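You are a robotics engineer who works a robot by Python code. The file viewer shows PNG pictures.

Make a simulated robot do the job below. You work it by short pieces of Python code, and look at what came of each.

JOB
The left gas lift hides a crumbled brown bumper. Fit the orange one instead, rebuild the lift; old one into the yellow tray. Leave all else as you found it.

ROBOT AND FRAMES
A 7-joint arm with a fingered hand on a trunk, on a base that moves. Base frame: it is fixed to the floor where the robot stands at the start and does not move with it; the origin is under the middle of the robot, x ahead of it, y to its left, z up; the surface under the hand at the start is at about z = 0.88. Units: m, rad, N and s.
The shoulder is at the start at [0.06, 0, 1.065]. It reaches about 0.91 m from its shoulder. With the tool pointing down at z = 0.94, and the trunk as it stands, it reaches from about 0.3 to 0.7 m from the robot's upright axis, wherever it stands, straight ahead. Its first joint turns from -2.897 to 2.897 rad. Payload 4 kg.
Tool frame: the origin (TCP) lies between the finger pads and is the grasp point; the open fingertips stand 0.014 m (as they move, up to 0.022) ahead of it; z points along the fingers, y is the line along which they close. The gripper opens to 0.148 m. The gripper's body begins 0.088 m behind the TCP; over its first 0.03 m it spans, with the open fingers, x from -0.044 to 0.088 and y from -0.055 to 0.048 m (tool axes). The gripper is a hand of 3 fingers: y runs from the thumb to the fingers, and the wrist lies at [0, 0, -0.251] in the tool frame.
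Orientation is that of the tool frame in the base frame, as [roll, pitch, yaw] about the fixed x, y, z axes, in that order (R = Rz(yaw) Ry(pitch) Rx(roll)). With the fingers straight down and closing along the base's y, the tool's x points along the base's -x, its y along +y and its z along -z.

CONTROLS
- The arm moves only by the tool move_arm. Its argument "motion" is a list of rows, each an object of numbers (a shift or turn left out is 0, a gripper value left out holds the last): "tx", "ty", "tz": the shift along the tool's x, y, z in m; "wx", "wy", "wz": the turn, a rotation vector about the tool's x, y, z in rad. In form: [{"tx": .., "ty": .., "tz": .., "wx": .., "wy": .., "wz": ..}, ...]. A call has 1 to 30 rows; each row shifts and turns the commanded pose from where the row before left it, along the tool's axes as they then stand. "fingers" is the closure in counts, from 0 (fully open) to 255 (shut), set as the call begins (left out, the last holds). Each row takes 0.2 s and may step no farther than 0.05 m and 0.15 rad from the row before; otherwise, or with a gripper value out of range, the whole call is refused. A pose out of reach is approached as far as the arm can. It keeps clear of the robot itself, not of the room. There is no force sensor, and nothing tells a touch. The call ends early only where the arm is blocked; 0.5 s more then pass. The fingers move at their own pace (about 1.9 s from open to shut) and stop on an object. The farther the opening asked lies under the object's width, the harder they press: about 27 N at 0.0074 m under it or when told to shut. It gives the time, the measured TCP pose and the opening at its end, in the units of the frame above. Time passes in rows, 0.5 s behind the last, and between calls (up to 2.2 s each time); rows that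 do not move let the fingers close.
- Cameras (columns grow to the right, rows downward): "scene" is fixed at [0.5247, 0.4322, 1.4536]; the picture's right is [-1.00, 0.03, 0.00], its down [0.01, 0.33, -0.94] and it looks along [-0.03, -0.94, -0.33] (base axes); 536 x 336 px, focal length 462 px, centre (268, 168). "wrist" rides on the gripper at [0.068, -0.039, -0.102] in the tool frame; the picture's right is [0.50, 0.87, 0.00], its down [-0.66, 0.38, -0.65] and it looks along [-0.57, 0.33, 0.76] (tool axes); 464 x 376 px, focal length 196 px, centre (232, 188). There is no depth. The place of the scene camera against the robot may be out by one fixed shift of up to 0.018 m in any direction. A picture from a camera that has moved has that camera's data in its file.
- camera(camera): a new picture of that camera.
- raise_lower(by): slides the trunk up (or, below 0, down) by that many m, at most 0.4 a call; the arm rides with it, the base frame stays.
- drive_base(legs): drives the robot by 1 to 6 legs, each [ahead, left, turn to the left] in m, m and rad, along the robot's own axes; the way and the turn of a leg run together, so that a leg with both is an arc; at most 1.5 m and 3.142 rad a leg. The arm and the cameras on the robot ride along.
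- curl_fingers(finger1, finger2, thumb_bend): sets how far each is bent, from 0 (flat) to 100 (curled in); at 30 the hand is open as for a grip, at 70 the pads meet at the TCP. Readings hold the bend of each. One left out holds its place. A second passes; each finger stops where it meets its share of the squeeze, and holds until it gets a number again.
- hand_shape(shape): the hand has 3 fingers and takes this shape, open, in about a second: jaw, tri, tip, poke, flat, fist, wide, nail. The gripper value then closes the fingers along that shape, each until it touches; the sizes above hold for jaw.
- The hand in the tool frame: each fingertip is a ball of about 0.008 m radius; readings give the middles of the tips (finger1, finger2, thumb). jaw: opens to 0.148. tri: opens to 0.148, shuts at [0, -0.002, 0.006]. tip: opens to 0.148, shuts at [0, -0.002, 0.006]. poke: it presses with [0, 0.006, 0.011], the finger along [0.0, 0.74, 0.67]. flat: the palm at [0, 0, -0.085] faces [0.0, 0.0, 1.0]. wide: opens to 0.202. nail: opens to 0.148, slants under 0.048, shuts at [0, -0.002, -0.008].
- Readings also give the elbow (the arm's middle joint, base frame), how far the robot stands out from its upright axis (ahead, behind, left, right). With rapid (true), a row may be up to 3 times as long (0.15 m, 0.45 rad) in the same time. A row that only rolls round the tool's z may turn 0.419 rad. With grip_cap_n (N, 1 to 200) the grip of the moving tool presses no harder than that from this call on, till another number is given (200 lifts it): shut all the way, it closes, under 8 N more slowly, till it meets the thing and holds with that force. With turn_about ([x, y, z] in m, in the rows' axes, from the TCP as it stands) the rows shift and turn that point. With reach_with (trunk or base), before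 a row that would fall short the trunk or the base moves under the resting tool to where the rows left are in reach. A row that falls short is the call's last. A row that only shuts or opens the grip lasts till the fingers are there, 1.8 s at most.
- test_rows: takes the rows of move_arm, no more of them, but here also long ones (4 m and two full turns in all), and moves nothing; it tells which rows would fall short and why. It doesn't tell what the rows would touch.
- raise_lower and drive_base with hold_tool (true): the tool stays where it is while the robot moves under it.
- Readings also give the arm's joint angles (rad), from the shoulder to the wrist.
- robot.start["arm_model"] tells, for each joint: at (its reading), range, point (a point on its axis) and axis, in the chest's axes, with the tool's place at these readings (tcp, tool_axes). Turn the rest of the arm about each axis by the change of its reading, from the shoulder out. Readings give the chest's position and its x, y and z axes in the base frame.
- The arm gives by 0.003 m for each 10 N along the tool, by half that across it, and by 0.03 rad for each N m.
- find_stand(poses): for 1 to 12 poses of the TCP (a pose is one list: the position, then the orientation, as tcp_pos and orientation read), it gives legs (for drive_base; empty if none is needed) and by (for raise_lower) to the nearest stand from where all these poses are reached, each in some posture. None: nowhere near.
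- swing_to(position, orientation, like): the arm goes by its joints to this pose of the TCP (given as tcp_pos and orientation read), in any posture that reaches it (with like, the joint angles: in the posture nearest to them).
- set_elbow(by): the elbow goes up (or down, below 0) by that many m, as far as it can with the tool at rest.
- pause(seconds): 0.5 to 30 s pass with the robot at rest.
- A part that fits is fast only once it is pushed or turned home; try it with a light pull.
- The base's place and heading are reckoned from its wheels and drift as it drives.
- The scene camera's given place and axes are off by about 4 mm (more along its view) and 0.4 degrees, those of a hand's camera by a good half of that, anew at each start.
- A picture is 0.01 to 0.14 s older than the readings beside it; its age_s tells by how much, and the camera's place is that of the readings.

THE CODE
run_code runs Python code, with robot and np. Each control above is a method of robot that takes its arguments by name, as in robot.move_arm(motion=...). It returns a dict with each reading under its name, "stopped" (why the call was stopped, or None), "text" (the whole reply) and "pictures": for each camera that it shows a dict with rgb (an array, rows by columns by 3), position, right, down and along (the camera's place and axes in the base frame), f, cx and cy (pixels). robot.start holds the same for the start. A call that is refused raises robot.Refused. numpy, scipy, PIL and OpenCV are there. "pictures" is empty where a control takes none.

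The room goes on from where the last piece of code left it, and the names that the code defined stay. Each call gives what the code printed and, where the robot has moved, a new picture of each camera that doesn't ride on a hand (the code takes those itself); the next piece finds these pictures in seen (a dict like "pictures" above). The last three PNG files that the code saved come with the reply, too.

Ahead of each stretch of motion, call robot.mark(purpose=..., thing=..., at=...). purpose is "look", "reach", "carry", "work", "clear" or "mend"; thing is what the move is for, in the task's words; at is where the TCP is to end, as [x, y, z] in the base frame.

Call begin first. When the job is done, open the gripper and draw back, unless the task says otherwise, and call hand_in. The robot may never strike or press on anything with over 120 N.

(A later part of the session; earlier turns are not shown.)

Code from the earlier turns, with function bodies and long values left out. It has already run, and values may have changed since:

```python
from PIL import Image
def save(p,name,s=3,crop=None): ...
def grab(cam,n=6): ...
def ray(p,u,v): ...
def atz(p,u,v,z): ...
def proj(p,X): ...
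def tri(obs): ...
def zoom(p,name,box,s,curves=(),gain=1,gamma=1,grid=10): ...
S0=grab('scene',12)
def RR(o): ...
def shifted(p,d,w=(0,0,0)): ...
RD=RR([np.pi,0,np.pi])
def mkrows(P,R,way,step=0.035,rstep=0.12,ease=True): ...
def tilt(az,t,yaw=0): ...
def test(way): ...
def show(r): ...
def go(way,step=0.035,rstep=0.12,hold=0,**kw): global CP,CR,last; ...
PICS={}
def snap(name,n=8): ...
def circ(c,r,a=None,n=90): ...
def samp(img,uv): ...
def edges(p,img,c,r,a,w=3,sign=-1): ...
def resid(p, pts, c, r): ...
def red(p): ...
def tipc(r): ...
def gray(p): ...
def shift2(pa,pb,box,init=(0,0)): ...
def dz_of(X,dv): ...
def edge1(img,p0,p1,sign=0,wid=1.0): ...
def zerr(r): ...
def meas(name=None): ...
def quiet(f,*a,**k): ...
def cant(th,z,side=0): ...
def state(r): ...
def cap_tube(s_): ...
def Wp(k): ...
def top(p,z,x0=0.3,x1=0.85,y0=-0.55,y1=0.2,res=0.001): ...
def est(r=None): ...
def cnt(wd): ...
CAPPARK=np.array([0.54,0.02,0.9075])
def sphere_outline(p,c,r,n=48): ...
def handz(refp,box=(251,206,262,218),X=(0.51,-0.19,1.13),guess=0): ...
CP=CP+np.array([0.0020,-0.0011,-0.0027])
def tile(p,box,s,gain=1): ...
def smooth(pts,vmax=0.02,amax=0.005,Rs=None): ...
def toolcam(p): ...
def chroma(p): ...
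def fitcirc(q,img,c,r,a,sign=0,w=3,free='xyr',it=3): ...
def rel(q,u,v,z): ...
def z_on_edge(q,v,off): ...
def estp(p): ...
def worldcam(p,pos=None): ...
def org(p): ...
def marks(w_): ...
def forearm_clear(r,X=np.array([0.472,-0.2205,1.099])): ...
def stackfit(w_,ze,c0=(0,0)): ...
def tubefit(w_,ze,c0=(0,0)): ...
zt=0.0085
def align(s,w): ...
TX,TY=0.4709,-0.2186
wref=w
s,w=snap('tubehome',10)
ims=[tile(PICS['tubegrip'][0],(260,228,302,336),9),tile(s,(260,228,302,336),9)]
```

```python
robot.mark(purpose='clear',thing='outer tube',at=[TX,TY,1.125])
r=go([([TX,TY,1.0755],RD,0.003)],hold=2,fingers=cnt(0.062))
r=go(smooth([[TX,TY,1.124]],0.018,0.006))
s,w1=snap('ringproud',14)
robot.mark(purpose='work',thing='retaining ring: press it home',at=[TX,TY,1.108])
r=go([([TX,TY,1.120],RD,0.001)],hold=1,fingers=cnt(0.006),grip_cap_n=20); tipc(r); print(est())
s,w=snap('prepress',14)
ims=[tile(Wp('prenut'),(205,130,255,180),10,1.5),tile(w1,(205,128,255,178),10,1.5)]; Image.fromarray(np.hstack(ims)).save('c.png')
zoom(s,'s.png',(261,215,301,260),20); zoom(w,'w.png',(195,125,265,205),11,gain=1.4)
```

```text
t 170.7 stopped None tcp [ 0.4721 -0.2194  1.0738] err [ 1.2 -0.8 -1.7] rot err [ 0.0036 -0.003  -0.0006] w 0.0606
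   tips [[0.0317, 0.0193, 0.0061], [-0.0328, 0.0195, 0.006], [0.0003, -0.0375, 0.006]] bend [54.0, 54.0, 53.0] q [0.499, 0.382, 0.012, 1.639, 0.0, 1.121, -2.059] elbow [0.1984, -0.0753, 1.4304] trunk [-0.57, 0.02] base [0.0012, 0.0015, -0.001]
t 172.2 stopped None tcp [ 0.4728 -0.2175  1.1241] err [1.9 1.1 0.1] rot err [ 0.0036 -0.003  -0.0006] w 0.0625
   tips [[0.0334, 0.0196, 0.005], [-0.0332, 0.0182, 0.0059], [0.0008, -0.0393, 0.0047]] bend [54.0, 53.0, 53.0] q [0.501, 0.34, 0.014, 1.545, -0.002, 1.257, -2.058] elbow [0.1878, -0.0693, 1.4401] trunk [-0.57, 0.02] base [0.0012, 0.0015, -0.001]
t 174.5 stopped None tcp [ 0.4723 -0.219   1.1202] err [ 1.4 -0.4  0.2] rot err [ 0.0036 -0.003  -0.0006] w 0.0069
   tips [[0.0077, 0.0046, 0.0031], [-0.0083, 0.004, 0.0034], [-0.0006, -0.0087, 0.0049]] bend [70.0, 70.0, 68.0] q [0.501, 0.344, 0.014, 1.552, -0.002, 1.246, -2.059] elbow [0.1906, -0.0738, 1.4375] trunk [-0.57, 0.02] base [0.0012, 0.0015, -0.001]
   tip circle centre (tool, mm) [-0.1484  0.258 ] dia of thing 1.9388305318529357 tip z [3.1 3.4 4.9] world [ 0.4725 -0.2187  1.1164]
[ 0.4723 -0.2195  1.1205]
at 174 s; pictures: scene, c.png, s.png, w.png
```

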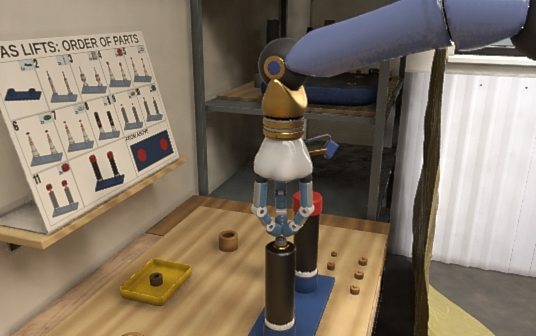

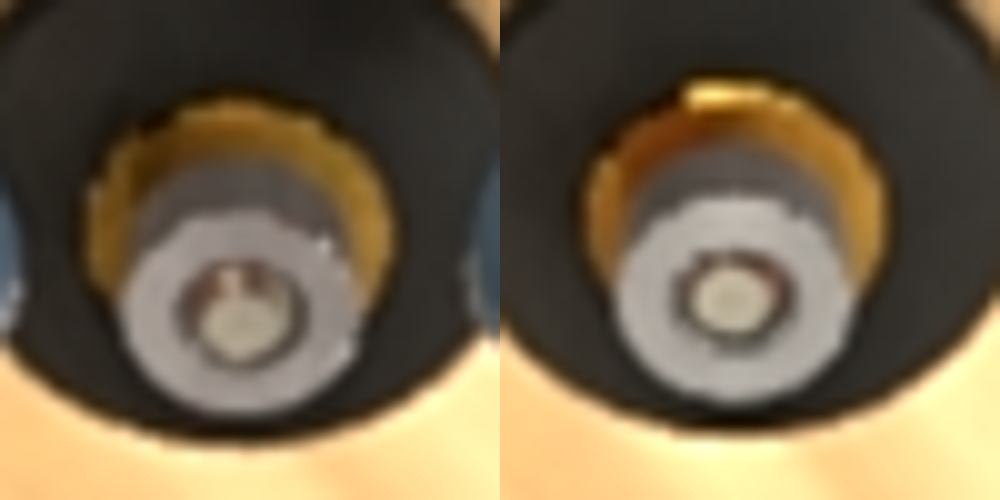

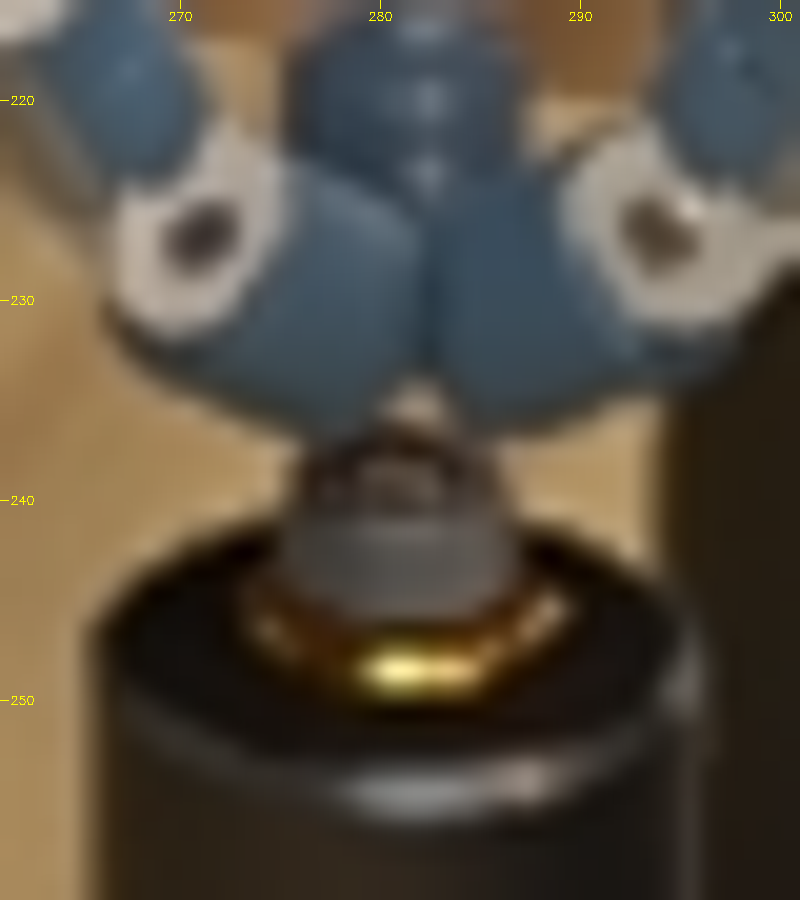

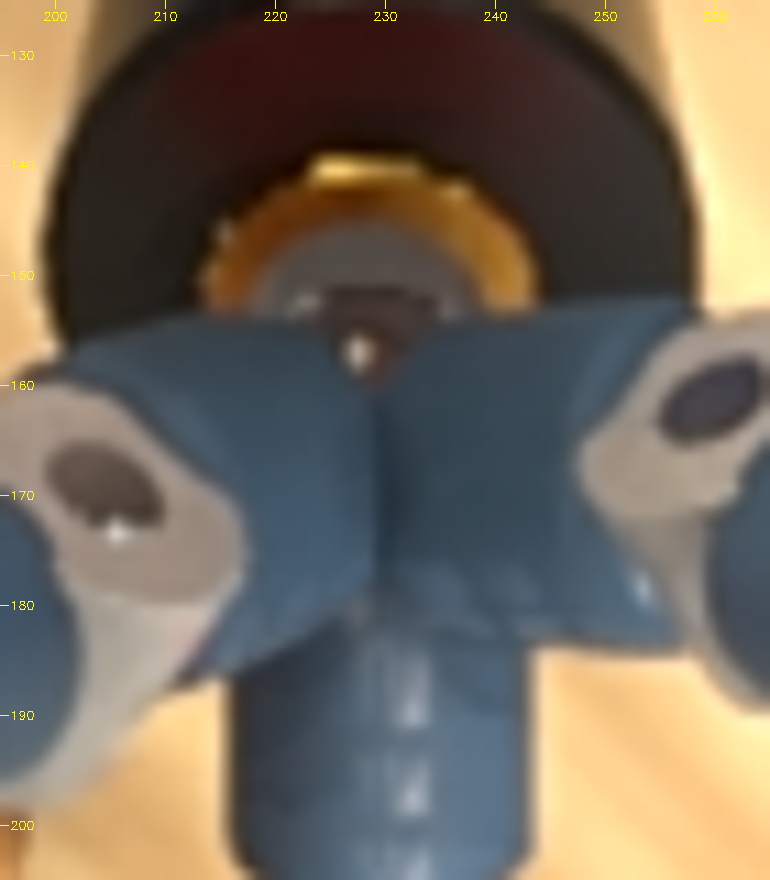

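```python
PX,PY=TX+0.0011,TY-0.0003; ims=[]; ims2=[]
for z in (1.112,1.109,1.1065):
    r=quiet(go,[([PX,PY,z],RD,0.003)]); w=grab('wrist',10); s=grab('scene',4); e=est()-CP
    print(z,e*1000,r['fingertips']); ims.append(tile(w,(205,135,255,175),8,1.5)); ims2.append(tile(s,(268,230,294,258),15,1.4))
Image.fromarray(np.hstack(ims)).save('w.png'); Image.fromarray(np.hstack(ims2)).save('s.png')
```

```text
1.112 [ 1.35  0.15 -0.95] [[0.0091, 0.0052, 0.0058], [-0.0105, 0.0047, 0.0063], [0.0, -0.0099, 0.0061]]
1.109 [1.55 0.25 0.4 ] [[0.0091, 0.0052, 0.0058], [-0.0105, 0.0047, 0.0063], [0.0004, -0.0107, 0.0049]]
1.1065 [1.15 0.2  3.2 ] [[0.0089, 0.0063, 0.0065], [-0.0105, 0.0047, 0.0063], [0.0002, -0.0101, 0.006]]
at 177 s; pictures: scene, w.png, s.png
```

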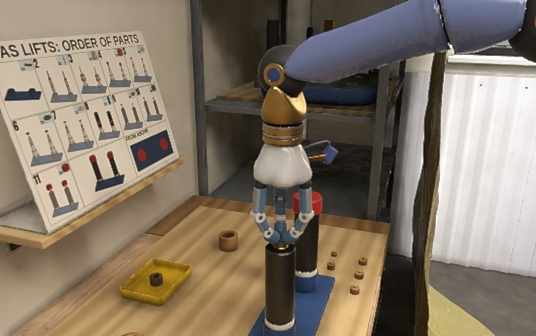

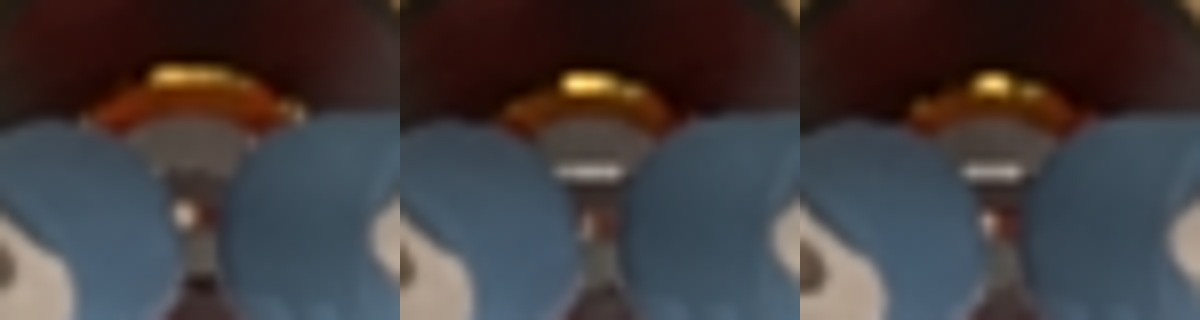

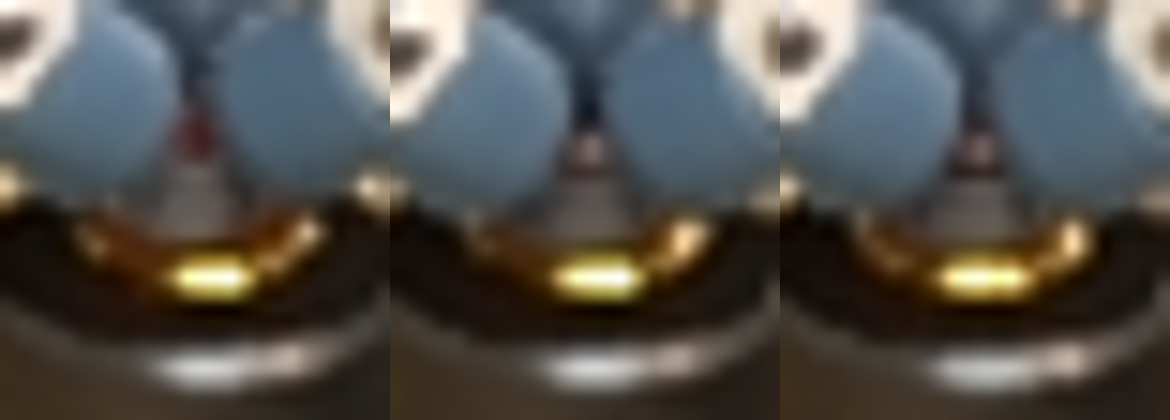

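```python
r=quiet(go,[([PX,PY,1.104],RD,0.003)]); print((est()-CP)*1000)
robot.mark(purpose='reach',thing='outer tube, to try the ring with a light pull',at=[TX,TY,1.076])
r=go([([PX,PY,1.112],RD,0.004),([PX-0.0005,PY-0.0005,1.12],RD,0.004)],hold=1,fingers=cnt(0.066)); print(est())
s,w=snap('ringpressed',20)
ims=[tile(Wp('prenut'),(205,130,255,180),10,1.5),tile(w,(205,130,255,180),10,1.5)]; Image.fromarray(np.hstack(ims)).save('c.png')
ims=[tile(PICS[k][0],(268,232,294,258),15,1.4) for k in ('pretube','ringproud','ringpressed')]; Image.fromarray(np.hstack(ims)).save('s.png')
```

```text
[0.4  0.15 4.85]
t 178.9 stopped None tcp [ 0.4713 -0.2203  1.1183] err [-0.2 -0.9 -1.7] rot err [ 0.0026 -0.002  -0.0006] w 0.0668
   tips [[0.0349, 0.0207, 0.0058], [-0.0359, 0.0199, 0.0049], [0.0007, -0.0417, 0.0059]] bend [52.0, 52.0, 52.0] q [0.503, 0.347, 0.014, 1.552, -0.002, 1.244, -2.061] elbow [0.1925, -0.0716, 1.4406] trunk [-0.57, 0.02] base [0.0012, 0.0015, -0.001]
[ 0.4718 -0.2203  1.1185]
at 179 s; pictures: scene, c.png, s.png
```

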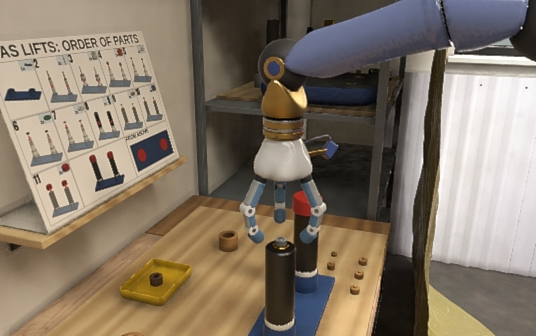

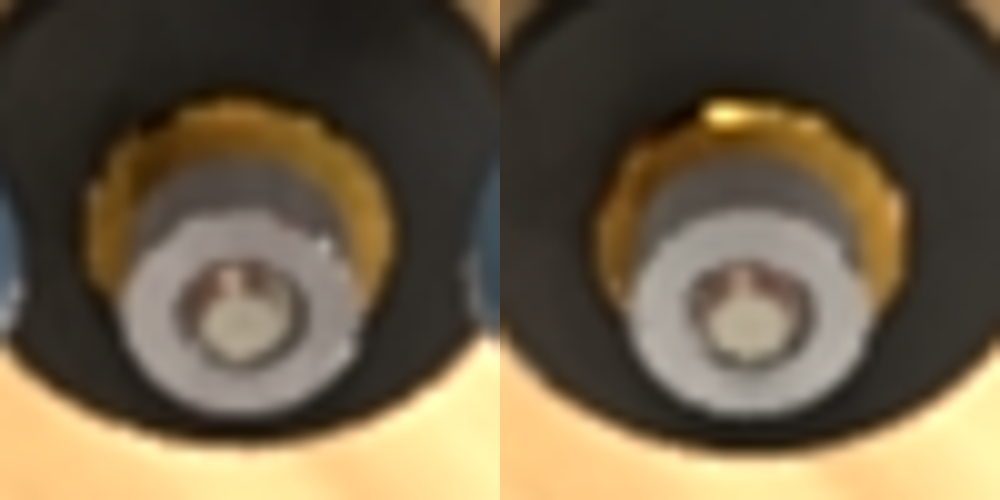

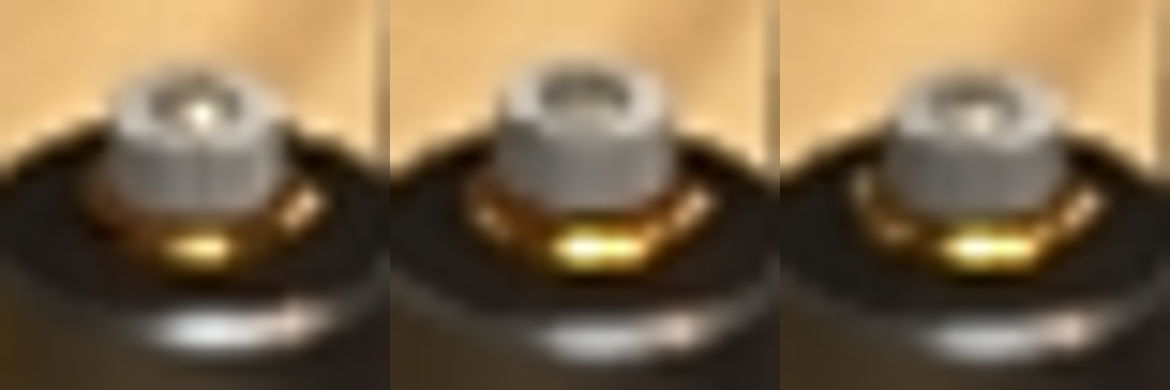

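```python
r=go(smooth([[TX+0.0005,TY-0.0005,1.077]],0.016,0.006))
robot.mark(purpose='work',thing='retaining ring: try it with a light pull',at=[TX,TY,1.084])
r=go([],hold=5,fingers=255,grip_cap_n=7); tipc(r)
s0_,w0_=snap('testA',12)
r=go([([TX+0.0005,TY-0.0005,1.085],RD,0.003)]); print(est())
s,w=snap('testB',12)
ims=[tile(p,(204,165,256,217),10,1.5) for p in (w0_,w)]; Image.fromarray(np.hstack(ims)).save('w.png')
ims=[tile(p,(260,228,302,336),8) for p in (s0_,s)]; Image.fromarray(np.hstack(ims)).save('s.png')
```

```text
t 180.2 stopped None tcp [ 0.4724 -0.2203  1.0755] err [ 1.  -1.2 -1.5] rot err [ 0.0046 -0.001  -0.0006] w 0.0668
   tips [[0.0349, 0.0207, 0.0058], [-0.0359, 0.0199, 0.0049], [0.0007, -0.0417, 0.0059]] bend [52.0, 52.0, 52.0] q [0.504, 0.382, 0.016, 1.632, -0.002, 1.127, -2.059] elbow [0.1998, -0.079, 1.4345] trunk [-0.57, 0.02] base [0.0012, 0.0015, -0.001]
t 182.4 stopped None tcp [ 0.4724 -0.2204  1.0752] err [ 1.  -1.3 -1.8] rot err [ 0.0046 -0.003  -0.0006] w 0.0457
   tips [[0.0259, 0.0156, 0.0063], [-0.0267, 0.0158, 0.0069], [0.0003, -0.0295, 0.0063]] bend [58.0, 58.0, 58.0] q [0.504, 0.382, 0.016, 1.634, -0.002, 1.126, -2.059] elbow [0.1998, -0.079, 1.4345] trunk [-0.57, 0.02] base [0.0012, 0.0015, -0.001]
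   tip circle centre (tool, mm) [-0.4569  0.7452] dia of thing 44.50943230182821 tip z [6.3 6.9 6.3] world [ 0.4729 -0.2196  1.0687]
t 183.4 stopped None tcp [ 0.4729 -0.2198  1.081 ] err [ 1.5 -0.7 -4. ] rot err [ 0.0046 -0.001  -0.0006] w 0.0457
   tips [[0.0259, 0.0156, 0.0063], [-0.0273, 0.0149, 0.0062], [0.0003, -0.0295, 0.0063]] bend [58.0, 58.0, 58.0] q [0.504, 0.379, 0.016, 1.621, -0.002, 1.143, -2.059] elbow [0.1982, -0.0731, 1.4327] trunk [-0.57, 0.02] base [0.0012, 0.0015, -0.001]
[ 0.4726 -0.2202  1.0805]
at 184 s; pictures: scene, w.png, s.png
```

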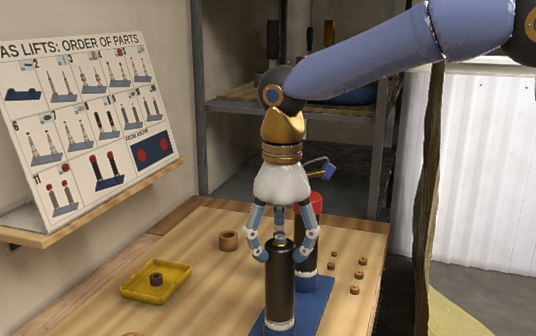

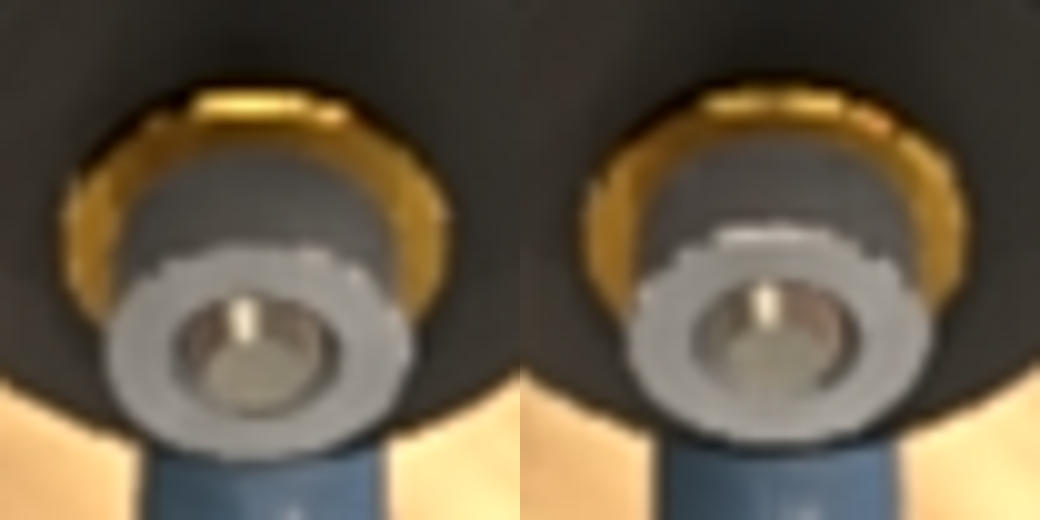

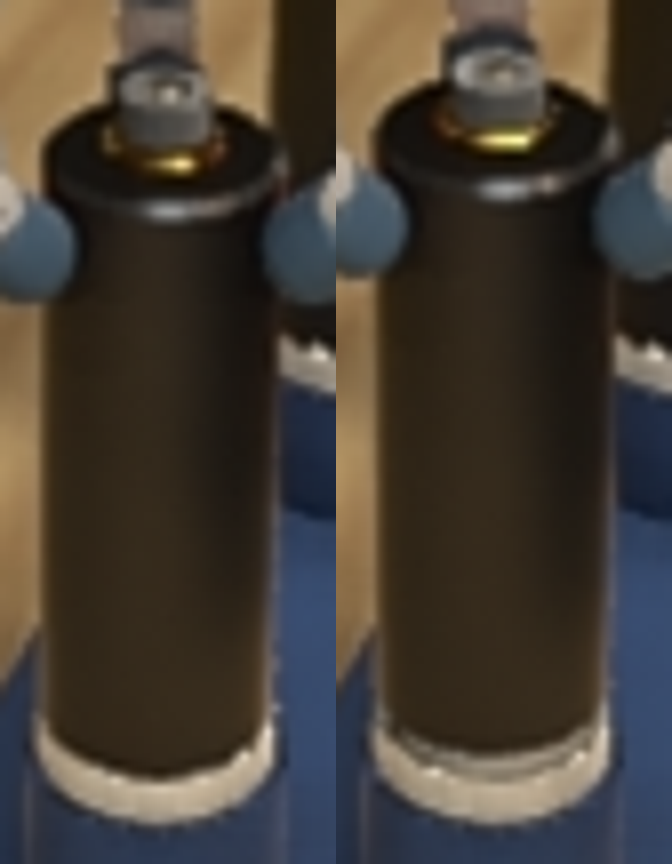

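```python
r=go([([TX+0.0005,TY-0.0005,1.0752],RD,0.003)]); print(est())
robot.mark(purpose='clear',thing='outer tube',at=[TX,TY,1.125])
r=go([],hold=2,fingers=cnt(0.078))
r=go(smooth([[TX+0.0005,TY-0.0005,1.122]],0.02,0.007))
s1,w1=snap('precapfetch',12)
print('tube vs first',shift2(PICS['prenut'][0],s1,(262,318,298,335)), shift2(PICS['prenut'][0],s1,(272,236,292,256)))
robot.mark(purpose='reach',thing='red cap',at=CAPPARK.tolist())
r=go(smooth([[0.485,-0.17,1.135],[0.525,-0.04,1.06],[0.539,0.017,0.98],[0.539,0.021,0.95]],0.04,0.01)); print(est(),(est()-CP)*1000)
s,w=snap('precap2',12); w0=Wp('capleft')
def capfit(w_,ze,c0=(0,0)):
    q=toolcam(w_); x2,sd,e=fitcirc(q,red(w_),[c0[0],c0[1],ze],0.027,np.radians(30)+np.r_[np.linspace(0.5,1.3,15),-np.linspace(0.5,1.3,15)],sign=-1,w=5,free='xyr'); print('   cap top',x2*1000,sd); return q,x2
for k in ('carry2','capdown'): capfit(Wp(k),0.007)
capfit(w0,0.915-estp(w0)[2]); print(estp(w0))
q,x2=capfit(w,0.915-est()[2])
zoom(w,'w.png',(170,90,290,200),7,[proj(q,circ(x2[:3],x2[3]))])
```

```text
t 184.5 stopped None tcp [ 0.4723 -0.2198  1.076 ] err [ 0.9 -0.7  0.8] rot err [ 0.0026 -0.002   0.0006] w 0.0455
   tips [[0.0255, 0.0145, 0.0056], [-0.0273, 0.0149, 0.0062], [0.0003, -0.0295, 0.0063]] bend [58.0, 58.0, 58.0] q [0.504, 0.382, 0.016, 1.637, -0.002, 1.122, -2.059] elbow [0.2019, -0.0772, 1.4334] trunk [-0.57, 0.02] base [0.0012, 0.0015, -0.001]
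[ 0.4721 -0.2193  1.0756]
t 185.8 stopped None tcp [ 0.4719 -0.2198  1.0736] err [ 0.5 -0.7 -1.6] rot err [ 0.0026 -0.001   0.0006] w 0.0776
   tips [[0.04, 0.0231, 0.0064], [-0.0398, 0.0228, 0.0061], [0.0004, -0.0461, 0.0057]] bend [49.0, 49.0, 49.0] q [0.504, 0.384, 0.016, 1.639, -0.003, 1.121, -2.059] elbow [0.2007, -0.078, 1.432] trunk [-0.57, 0.02] base [0.0012, 0.0015, -0.001]
t 187.1 stopped None tcp [ 0.4695 -0.219   1.1213] err [-1.9  0.1 -0.7] rot err [ 0.0026 -0.001   0.0006] w 0.0776
   tips [[0.04, 0.0231, 0.0064], [-0.0398, 0.0228, 0.0061], [0.0004, -0.0461, 0.0057]] bend [49.0, 49.0, 49.0] q [0.506, 0.339, 0.019, 1.557, -0.002, 1.248, -2.059] elbow [0.1879, -0.0716, 1.4405] trunk [-0.57, 0.02] base [0.0012, 0.0015, -0.001]
tube vs first [-0.727   0.2784] [-0.5206  0.3516]
t 190.1 stopped None tcp [0.5386 0.0207 0.949 ] err [-0.4 -0.3 -1. ] rot err [ 0.0026 -0.001   0.0006] w 0.0776
   tips [[0.04, 0.0231, 0.0064], [-0.0398, 0.0228, 0.0061], [0.0004, -0.0461, 0.0057]] bend [49.0, 49.0, 49.0] q [0.063, 0.593, 0.141, 1.73, -0.103, 0.824, -1.447] elbow [0.2777, -0.009, 1.3947] trunk [-0.57, 0.02] base [0.0012, 0.0015, -0.001]
[0.539  0.0213 0.9494] [-0.05  0.25 -0.6 ]
   cap top [ 4.3427  2.6418  7.     27.3457] 0.09431893676016505
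   cap top [ 5.4718  2.7608  7.     27.5815] 0.11628643496149459
   cap top [  4.7455   1.5881 -37.15    27.8723] 0.16527037668953834
[0.5387 0.0215 0.9521]
   cap top [  2.5335   0.3111 -34.4     27.7718] 0.1626421974250662
at 190 s; pictures: scene, w.png
```

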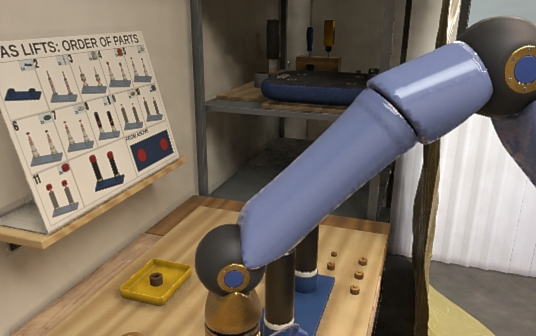

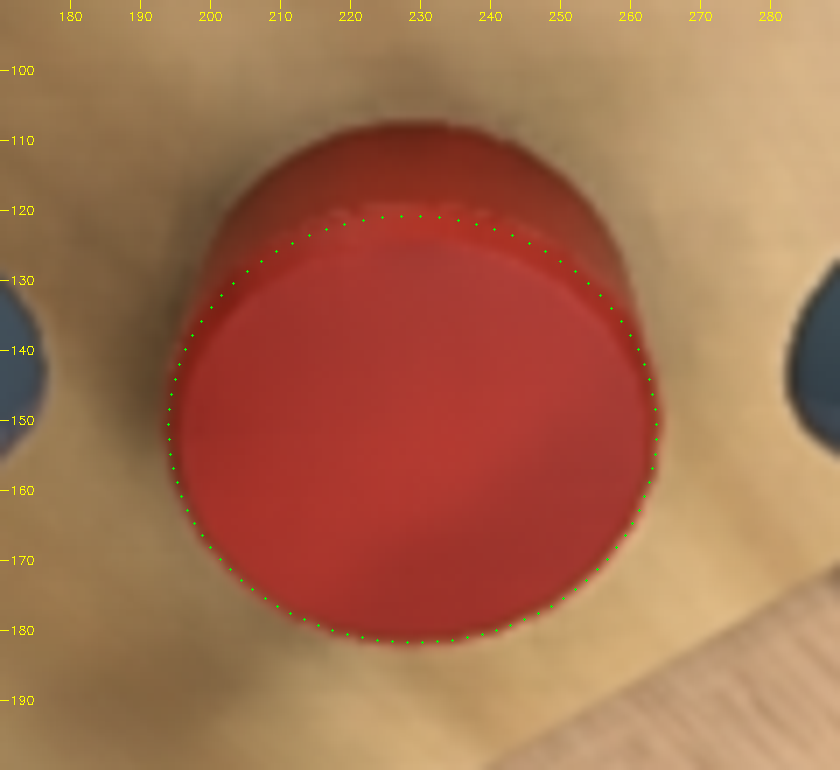

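```python
r=go(smooth([[0.5388,0.0207,0.9078]],0.014,0.005)); print(est())
w=grab('wrist',8); q,x2=capfit(w,0.007+0.9082-est()[2],(0.004,0.002)); off=x2[:2]-np.array([0.0052,0.0024]); print('offset',off*1000)
if np.linalg.norm(off)>0.0012: r=go([([CP[0]+off[0],CP[1]+off[1],0.9078],RD)])
r=go([],hold=7,fingers=cnt(0.047),grip_cap_n=5); tipc(r)
s,w=snap('capgrip2',10); capfit(w,0.007,(0.004,0.002))
zoom(w,'w.png',(170,110,290,230),7)
```

```text
t 191.7 stopped None tcp [0.5393 0.0201 0.9083] err [ 0.5 -0.6  0.5] rot err [0.0036 0.     0.0016] w 0.0776
   tips [[0.04, 0.0231, 0.0064], [-0.0398, 0.0228, 0.0061], [0.0004, -0.0461, 0.0057]] bend [49.0, 49.0, 49.0] q [0.058, 0.674, 0.133, 1.744, -0.119, 0.731, -1.436] elbow [0.2964, -0.0095, 1.3754] trunk [-0.57, 0.02] base [0.0012, 0.0015, -0.001]
[0.54   0.0203 0.9074]
   cap top [ 3.6541  1.8547  7.8    27.1858] 0.13347634499105512
offset [-1.5459 -0.5453]
t 192.2 stopped None tcp [0.539  0.0205 0.908 ] err [1.7459 0.3453 0.2   ] rot err [ 0.0036 -0.001   0.0016] w 0.0776
   tips [[0.04, 0.0231, 0.0064], [-0.0398, 0.0228, 0.0061], [0.0004, -0.0461, 0.0057]] bend [49.0, 49.0, 49.0] q [0.059, 0.668, 0.133, 1.752, -0.119, 0.728, -1.438] elbow [0.2966, -0.01, 1.3741] trunk [-0.57, 0.02] base [0.0012, 0.0015, -0.001]
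t 194.2 stopped None tcp [0.539  0.0207 0.9079] err [1.7459 0.5453 0.1   ] rot err [ 0.0036 -0.001   0.0016] w 0.0527
   tips [[0.029, 0.0177, 0.0062], [-0.03, 0.0169, 0.007], [-0.0002, -0.0333, 0.006]] bend [56.0, 56.0, 56.0] q [0.059, 0.67, 0.133, 1.751, -0.119, 0.728, -1.436] elbow [0.2966, -0.01, 1.3741] trunk [-0.57, 0.02] base [0.0012, 0.0015, -0.001]
   tip circle centre (tool, mm) [-0.2736  0.6013] dia of thing 51.802844539729676 tip z [6.2 7.  6. ] world [0.5393 0.0213 0.9015]
   cap top [ 4.089   2.0117  7.     27.3451] 0.14653789171835613
at 194 s; pictures: scene, w.png
```

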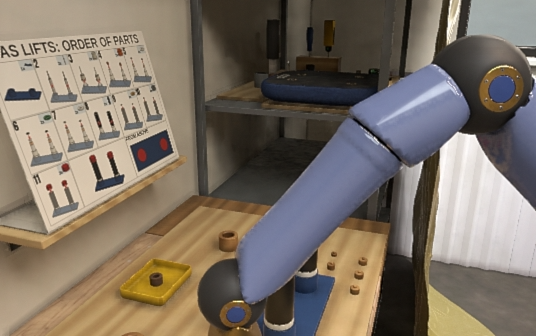

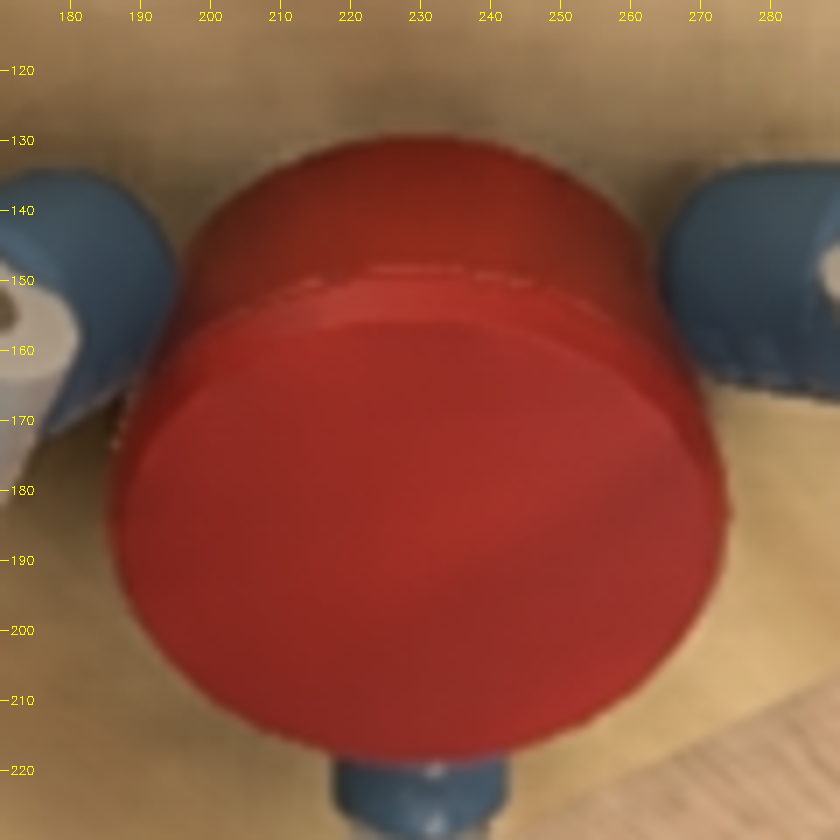

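```python
robot.mark(purpose='carry',thing='red cap, onto the tube',at=[0.4725,-0.2195,1.093])
r=go(smooth([[0.537,0.015,0.97],[0.52,-0.06,1.08],[0.49,-0.16,1.135],[0.473,-0.214,1.135],[0.4722,-0.2195,1.124],[0.4722,-0.2195,1.108]],0.03,0.007)); tipc(r); print(est(),(est()-CP)*1000)
s,w=snap('capover',14); capfit(w,0.007,(0.004,0.002))
def capalign(s,w):
    g=gray(s); rs=red(s); dz=est()[2]-1.0926; v=238-dz*585
    cl=edge1(rs,(259,v),(268,v),1,1)[0]; tl=edge1(g,(261,272),(270,272),-1,4)[0]
    gw=gray(w); rw=red(w); a=edge1(gw,(196,123),(212,123),-1,1)[0]; b=edge1(gw,(248,123),(264,123),1,1)[0]
    c1=edge1(rw,(188,152),(204,152),1,0.5)[0]; c3=edge1(rw,(180,188),(194,188),1,2)[0]; c4=edge1(rw,(266,188),(282,188),-1,2)[0]
    print('   scene cap left %.2f tube left %.2f diff %.2f | wrist tube mid %.2f cap mid %.2f'%(cl,tl,tl-cl,(a+b)/2,(c3+c4)/2))
capalign(s,w)
g=gray(S0); print('start: cap left',edge1(red(S0),(259,238),(268,238),1,1)[0],'tube left',edge1(g,(261,272),(270,272),-1,4)[0])
zoom(s,'s.png',(250,210,312,285),13); zoom(w,'w.png',(180,100,280,225),7,gain=1.3)
```

```text
t 198.1 stopped None tcp [ 0.4729 -0.219   1.1078] err [ 0.7  0.5 -0.2] rot err [0.0036 0.     0.0016] w 0.0527
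   tips [[0.029, 0.0177, 0.0062], [-0.03, 0.0169, 0.007], [-0.0002, -0.0333, 0.006]] bend [56.0, 56.0, 56.0] q [0.532, 0.356, 0.056, 1.573, -0.016, 1.215, -2.047] elbow [0.1922, -0.0759, 1.4369] trunk [-0.57, 0.02] base [0.0012, 0.0015, -0.001]
   tip circle centre (tool, mm) [-0.2736  0.6013] dia of thing 51.802844539729676 tip z [6.2 7.  6. ] world [ 0.4732 -0.2184  1.1014]
[ 0.473  -0.219   1.1076] [ 0.8  0.5 -0.4]
   cap top [ 3.9237  1.7971  7.     27.3749] 0.12906580082972743
   scene cap left 263.80 tube left 265.10 diff 1.30 | wrist tube mid 229.07 cap mid 229.78
start: cap left 264.0 tube left 265.8
at 198 s; pictures: scene, s.png, w.png
```

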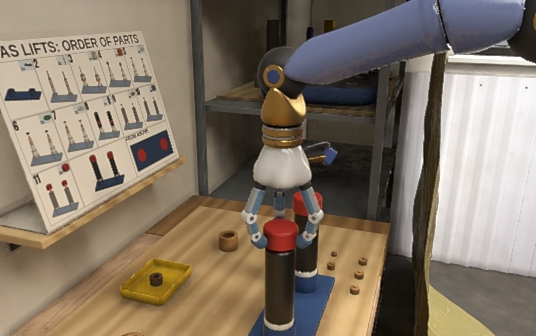

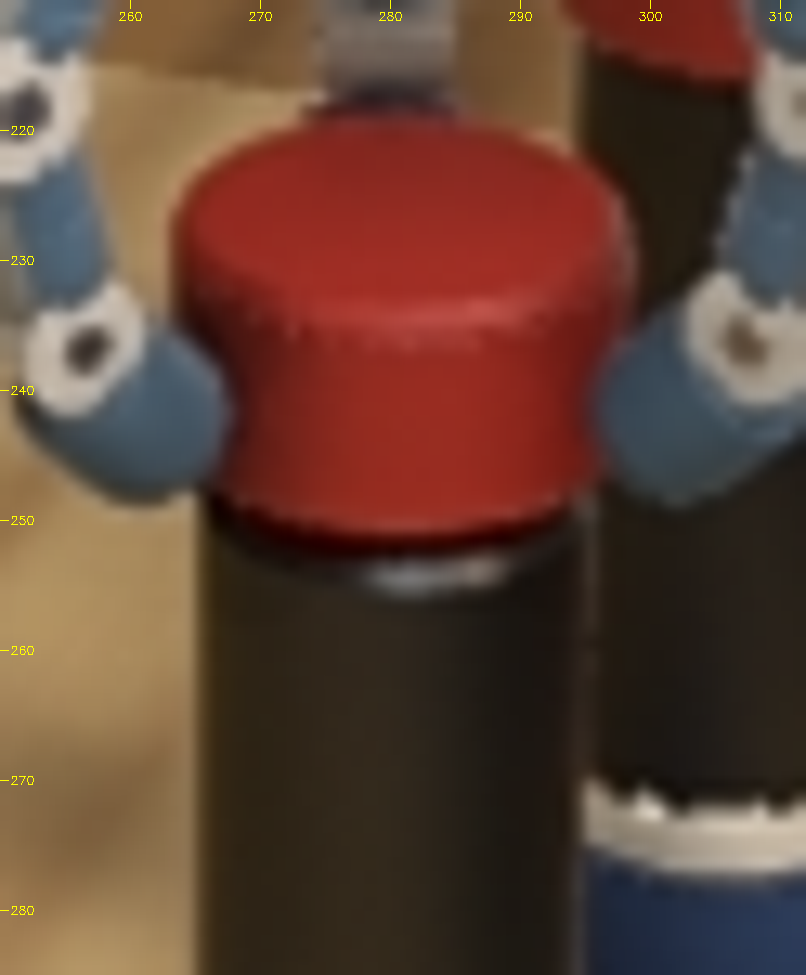

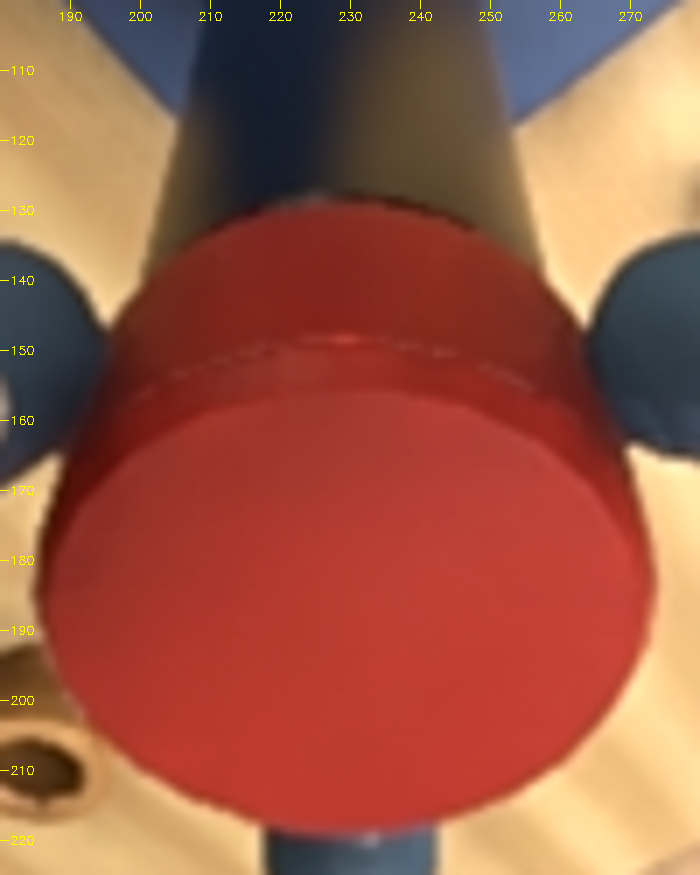

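```python
KX,KY=0.4727,-0.2194
def capstate():
    s_=grab('scene',4); a=edge1(red(s_),(281,240),(281,268),-1,3)[1]; t=edge1(red(s_),(274,218),(274,236),1,1)[1]
    tt=np.arange(305,333,0.05); b=tt[np.argmax(samp(gray(s_),np.stack([279+0*tt,tt],1))>110)]
    print('   z err %.1f | cap low edge %.2f top edge %.2f tube low edge %.2f'%((est()-CP)[2]*1000,a,t,b),'w',last['grip_width']); return s_
print('start',edge1(red(S0),(281,240),(281,268),-1,3)[1],edge1(red(S0),(274,218),(274,236),1,1)[1])
r=quiet(go,[([KX,KY,1.105],RD,0.003),([KX,KY,1.097],RD,0.003)]); capstate()
robot.mark(purpose='work',thing='red cap: press it home',at=[KX,KY,1.09])
for z in (1.094,1.091,1.088):
    r=quiet(go,[([KX,KY,z],RD,0.002)],fingers=cnt(0.044),grip_cap_n=12); print(z); capstate()
tipc(r)
s,w=snap('cappress',10)
ims=[tile(p,(255,220,305,275),11) for p in (S0,s)]; Image.fromarray(np.hstack(ims)).save('s.png'); zoom(w,'w.png',(180,100,280,235),6,gain=1.3)
```

```text
start 260.05 228.15
   z err -1.8 | cap low edge 257.85 top edge 226.05 tube low edge 325.55 w 0.0536
1.094
   z err -1.5 | cap low edge 259.25 top edge 227.05 tube low edge 325.60 w 0.0531
1.091
   z err 0.6 | cap low edge 260.05 top edge 227.85 tube low edge 325.55 w 0.0532
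1.088
   z err 3.0 | cap low edge 260.05 top edge 227.95 tube low edge 325.55 w 0.0531
   tip circle centre (tool, mm) [0.5296 0.5645] dia of thing 50.54085863492218 tip z [5.7 5.  4.6] world [ 0.473  -0.2192  1.0857]
at 201 s; pictures: scene, s.png, w.png
```

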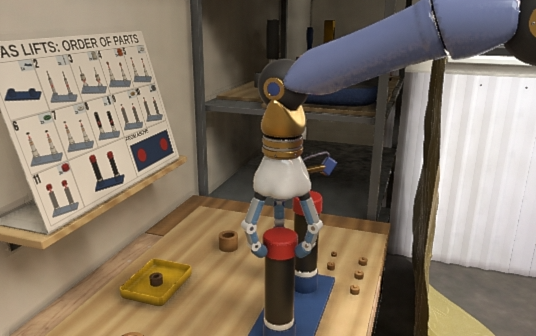

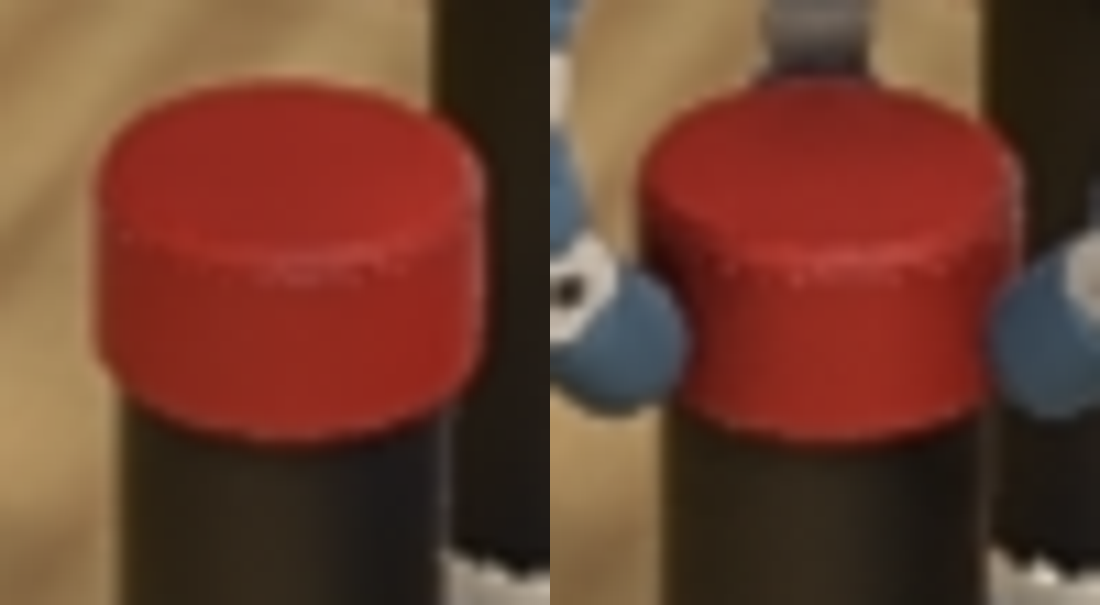

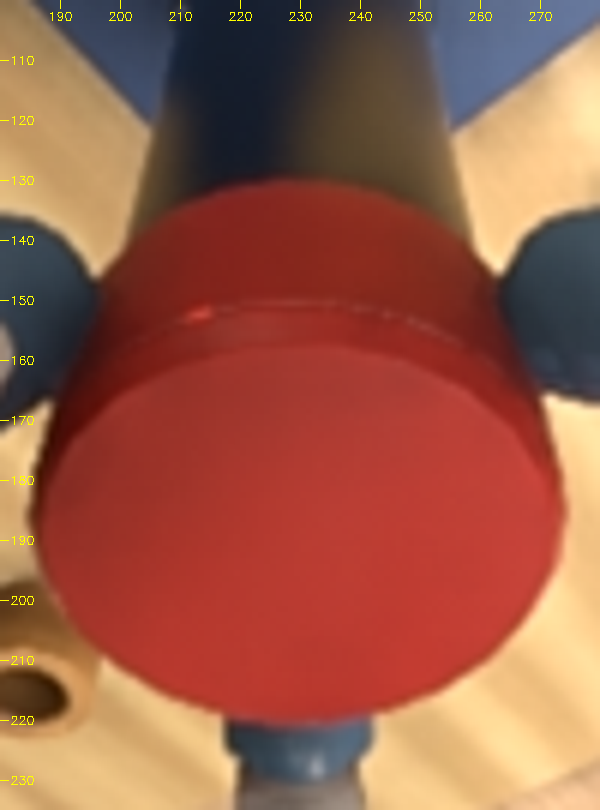

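```python
print(CP, KX, KY)
print(capstate())
```

```text
[ 0.4727 -0.2194  1.088 ] 0.4727 -0.2194
   z err 3.0 | cap low edge 260.10 top edge 228.00 tube low edge 325.55 w 0.0531
{'position': array([0.5247, 0.4322, 1.4536]), 'right': array([-0.9996,  0.0285,  0.    ]), 'down': array([ 0.0094,  0.3277, -0.9447]), 'along': array([-0.0269, -0.9443, -0.3279]), 'f': 461.6, 'cx': 268.0, 'cy': 168.0, 'age_s': 0.094, 'rgb': array([[[177.  , 161.  , 140.5 ],
        [176.  , 160.  , 139.5 ],
        [177.  , 160.5 , 140.25],
        ...,
        [ 51.25,  49.25,  46.25],
        [ 52.25,  50.25,  47.5 ],
        [ 53.5 ,  51.25,  48.75]],

       [[176.5 , 160.5 , 139.25],
        [176.25, 160.  , 139.25],
        [177.  , 161.  , 140.25],
        ...,
        [ 52.  ,  49.5 ,  46.25],
        [ 52.5 ,  50.25,  47.5 ],
        [ 53.25,  50.75,  48.  ]],

       [[175.75, 160.25, 139.  ],
        [176.  , 160.25, 139.25],
        [177.25, 161.75, 140.75],
        ...,
        [ 51.75,  49.  ,  46.25],
        [ 53.5 ,  50.25,  47.75],
        [ 54.  ,  51.  ,  48.5 ]],

       ...,

       [[188.5 , 168.  , 143.5 ],
        [188.75, 168.25, 144.  ],
        [184.5 , 164.25, 140.5 ],
        ...,
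        [107.25,  97.5 ,  90.  ],
        [107.25,  97.25,  89.75],
        [108.5 ,  98.25,  91.  ]],

       [[188.  , 168.  , 143.75],
        [188.  , 168.25, 144.25],
        [179.75, 160.25, 136.75],
        ...,
        [108.75,  99.  ,  91.5 ],
        [109.75,  99.25,  91.5 ],
        [109.5 ,  98.75,  90.25]],

       [[185.75, 166.  , 142.5 ],
        [187.  , 167.5 , 143.5 ],
        [175.5 , 156.25, 132.5 ],
        ...,
        [110.25, 100.5 ,  92.5 ],
        [112.5 , 102.  ,  94.  ],
        [113.25, 103.  ,  94.  ]]], shape=(336, 536, 3)), 'r': {'stopped': None, 'text': 'taken', 'taken': ''}, 'sd': np.float64(0.6187918904328746)}
at 201 s; pictures: none, as the robot has not moved
```

```python
robot.mark(purpose='work', thing='red cap: try it with a light pull', at=[KX,KY,1.099])
r=go([(np.array([KX,KY,1.099]),None,0.003)],hold=1)
s=capstate()
save_=zoom(s,'pull.png',(220,150,340,336),5)
```

```text
t 202.5 stopped None tcp [ 0.4729 -0.22    1.0965] err [ 0.2 -0.6 -2.5] rot err [ 0.0026 -0.001  -0.0006] w 0.0531
   tips [[0.0294, 0.0171, 0.0057], [-0.0294, 0.0171, 0.0059], [-0.0001, -0.0327, 0.0046]] bend [57.0, 56.0, 56.0] q [0.534, 0.367, 0.056, 1.592, -0.017, 1.183, -2.047] elbow [0.1941, -0.075, 1.4361] trunk [-0.57, 0.02] base [0.0012, 0.0015, -0.001]
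   z err -3.0 | cap low edge 258.05 top edge 225.90 tube low edge 325.45 w 0.0531
at 203 s; pictures: scene, pull.png
```

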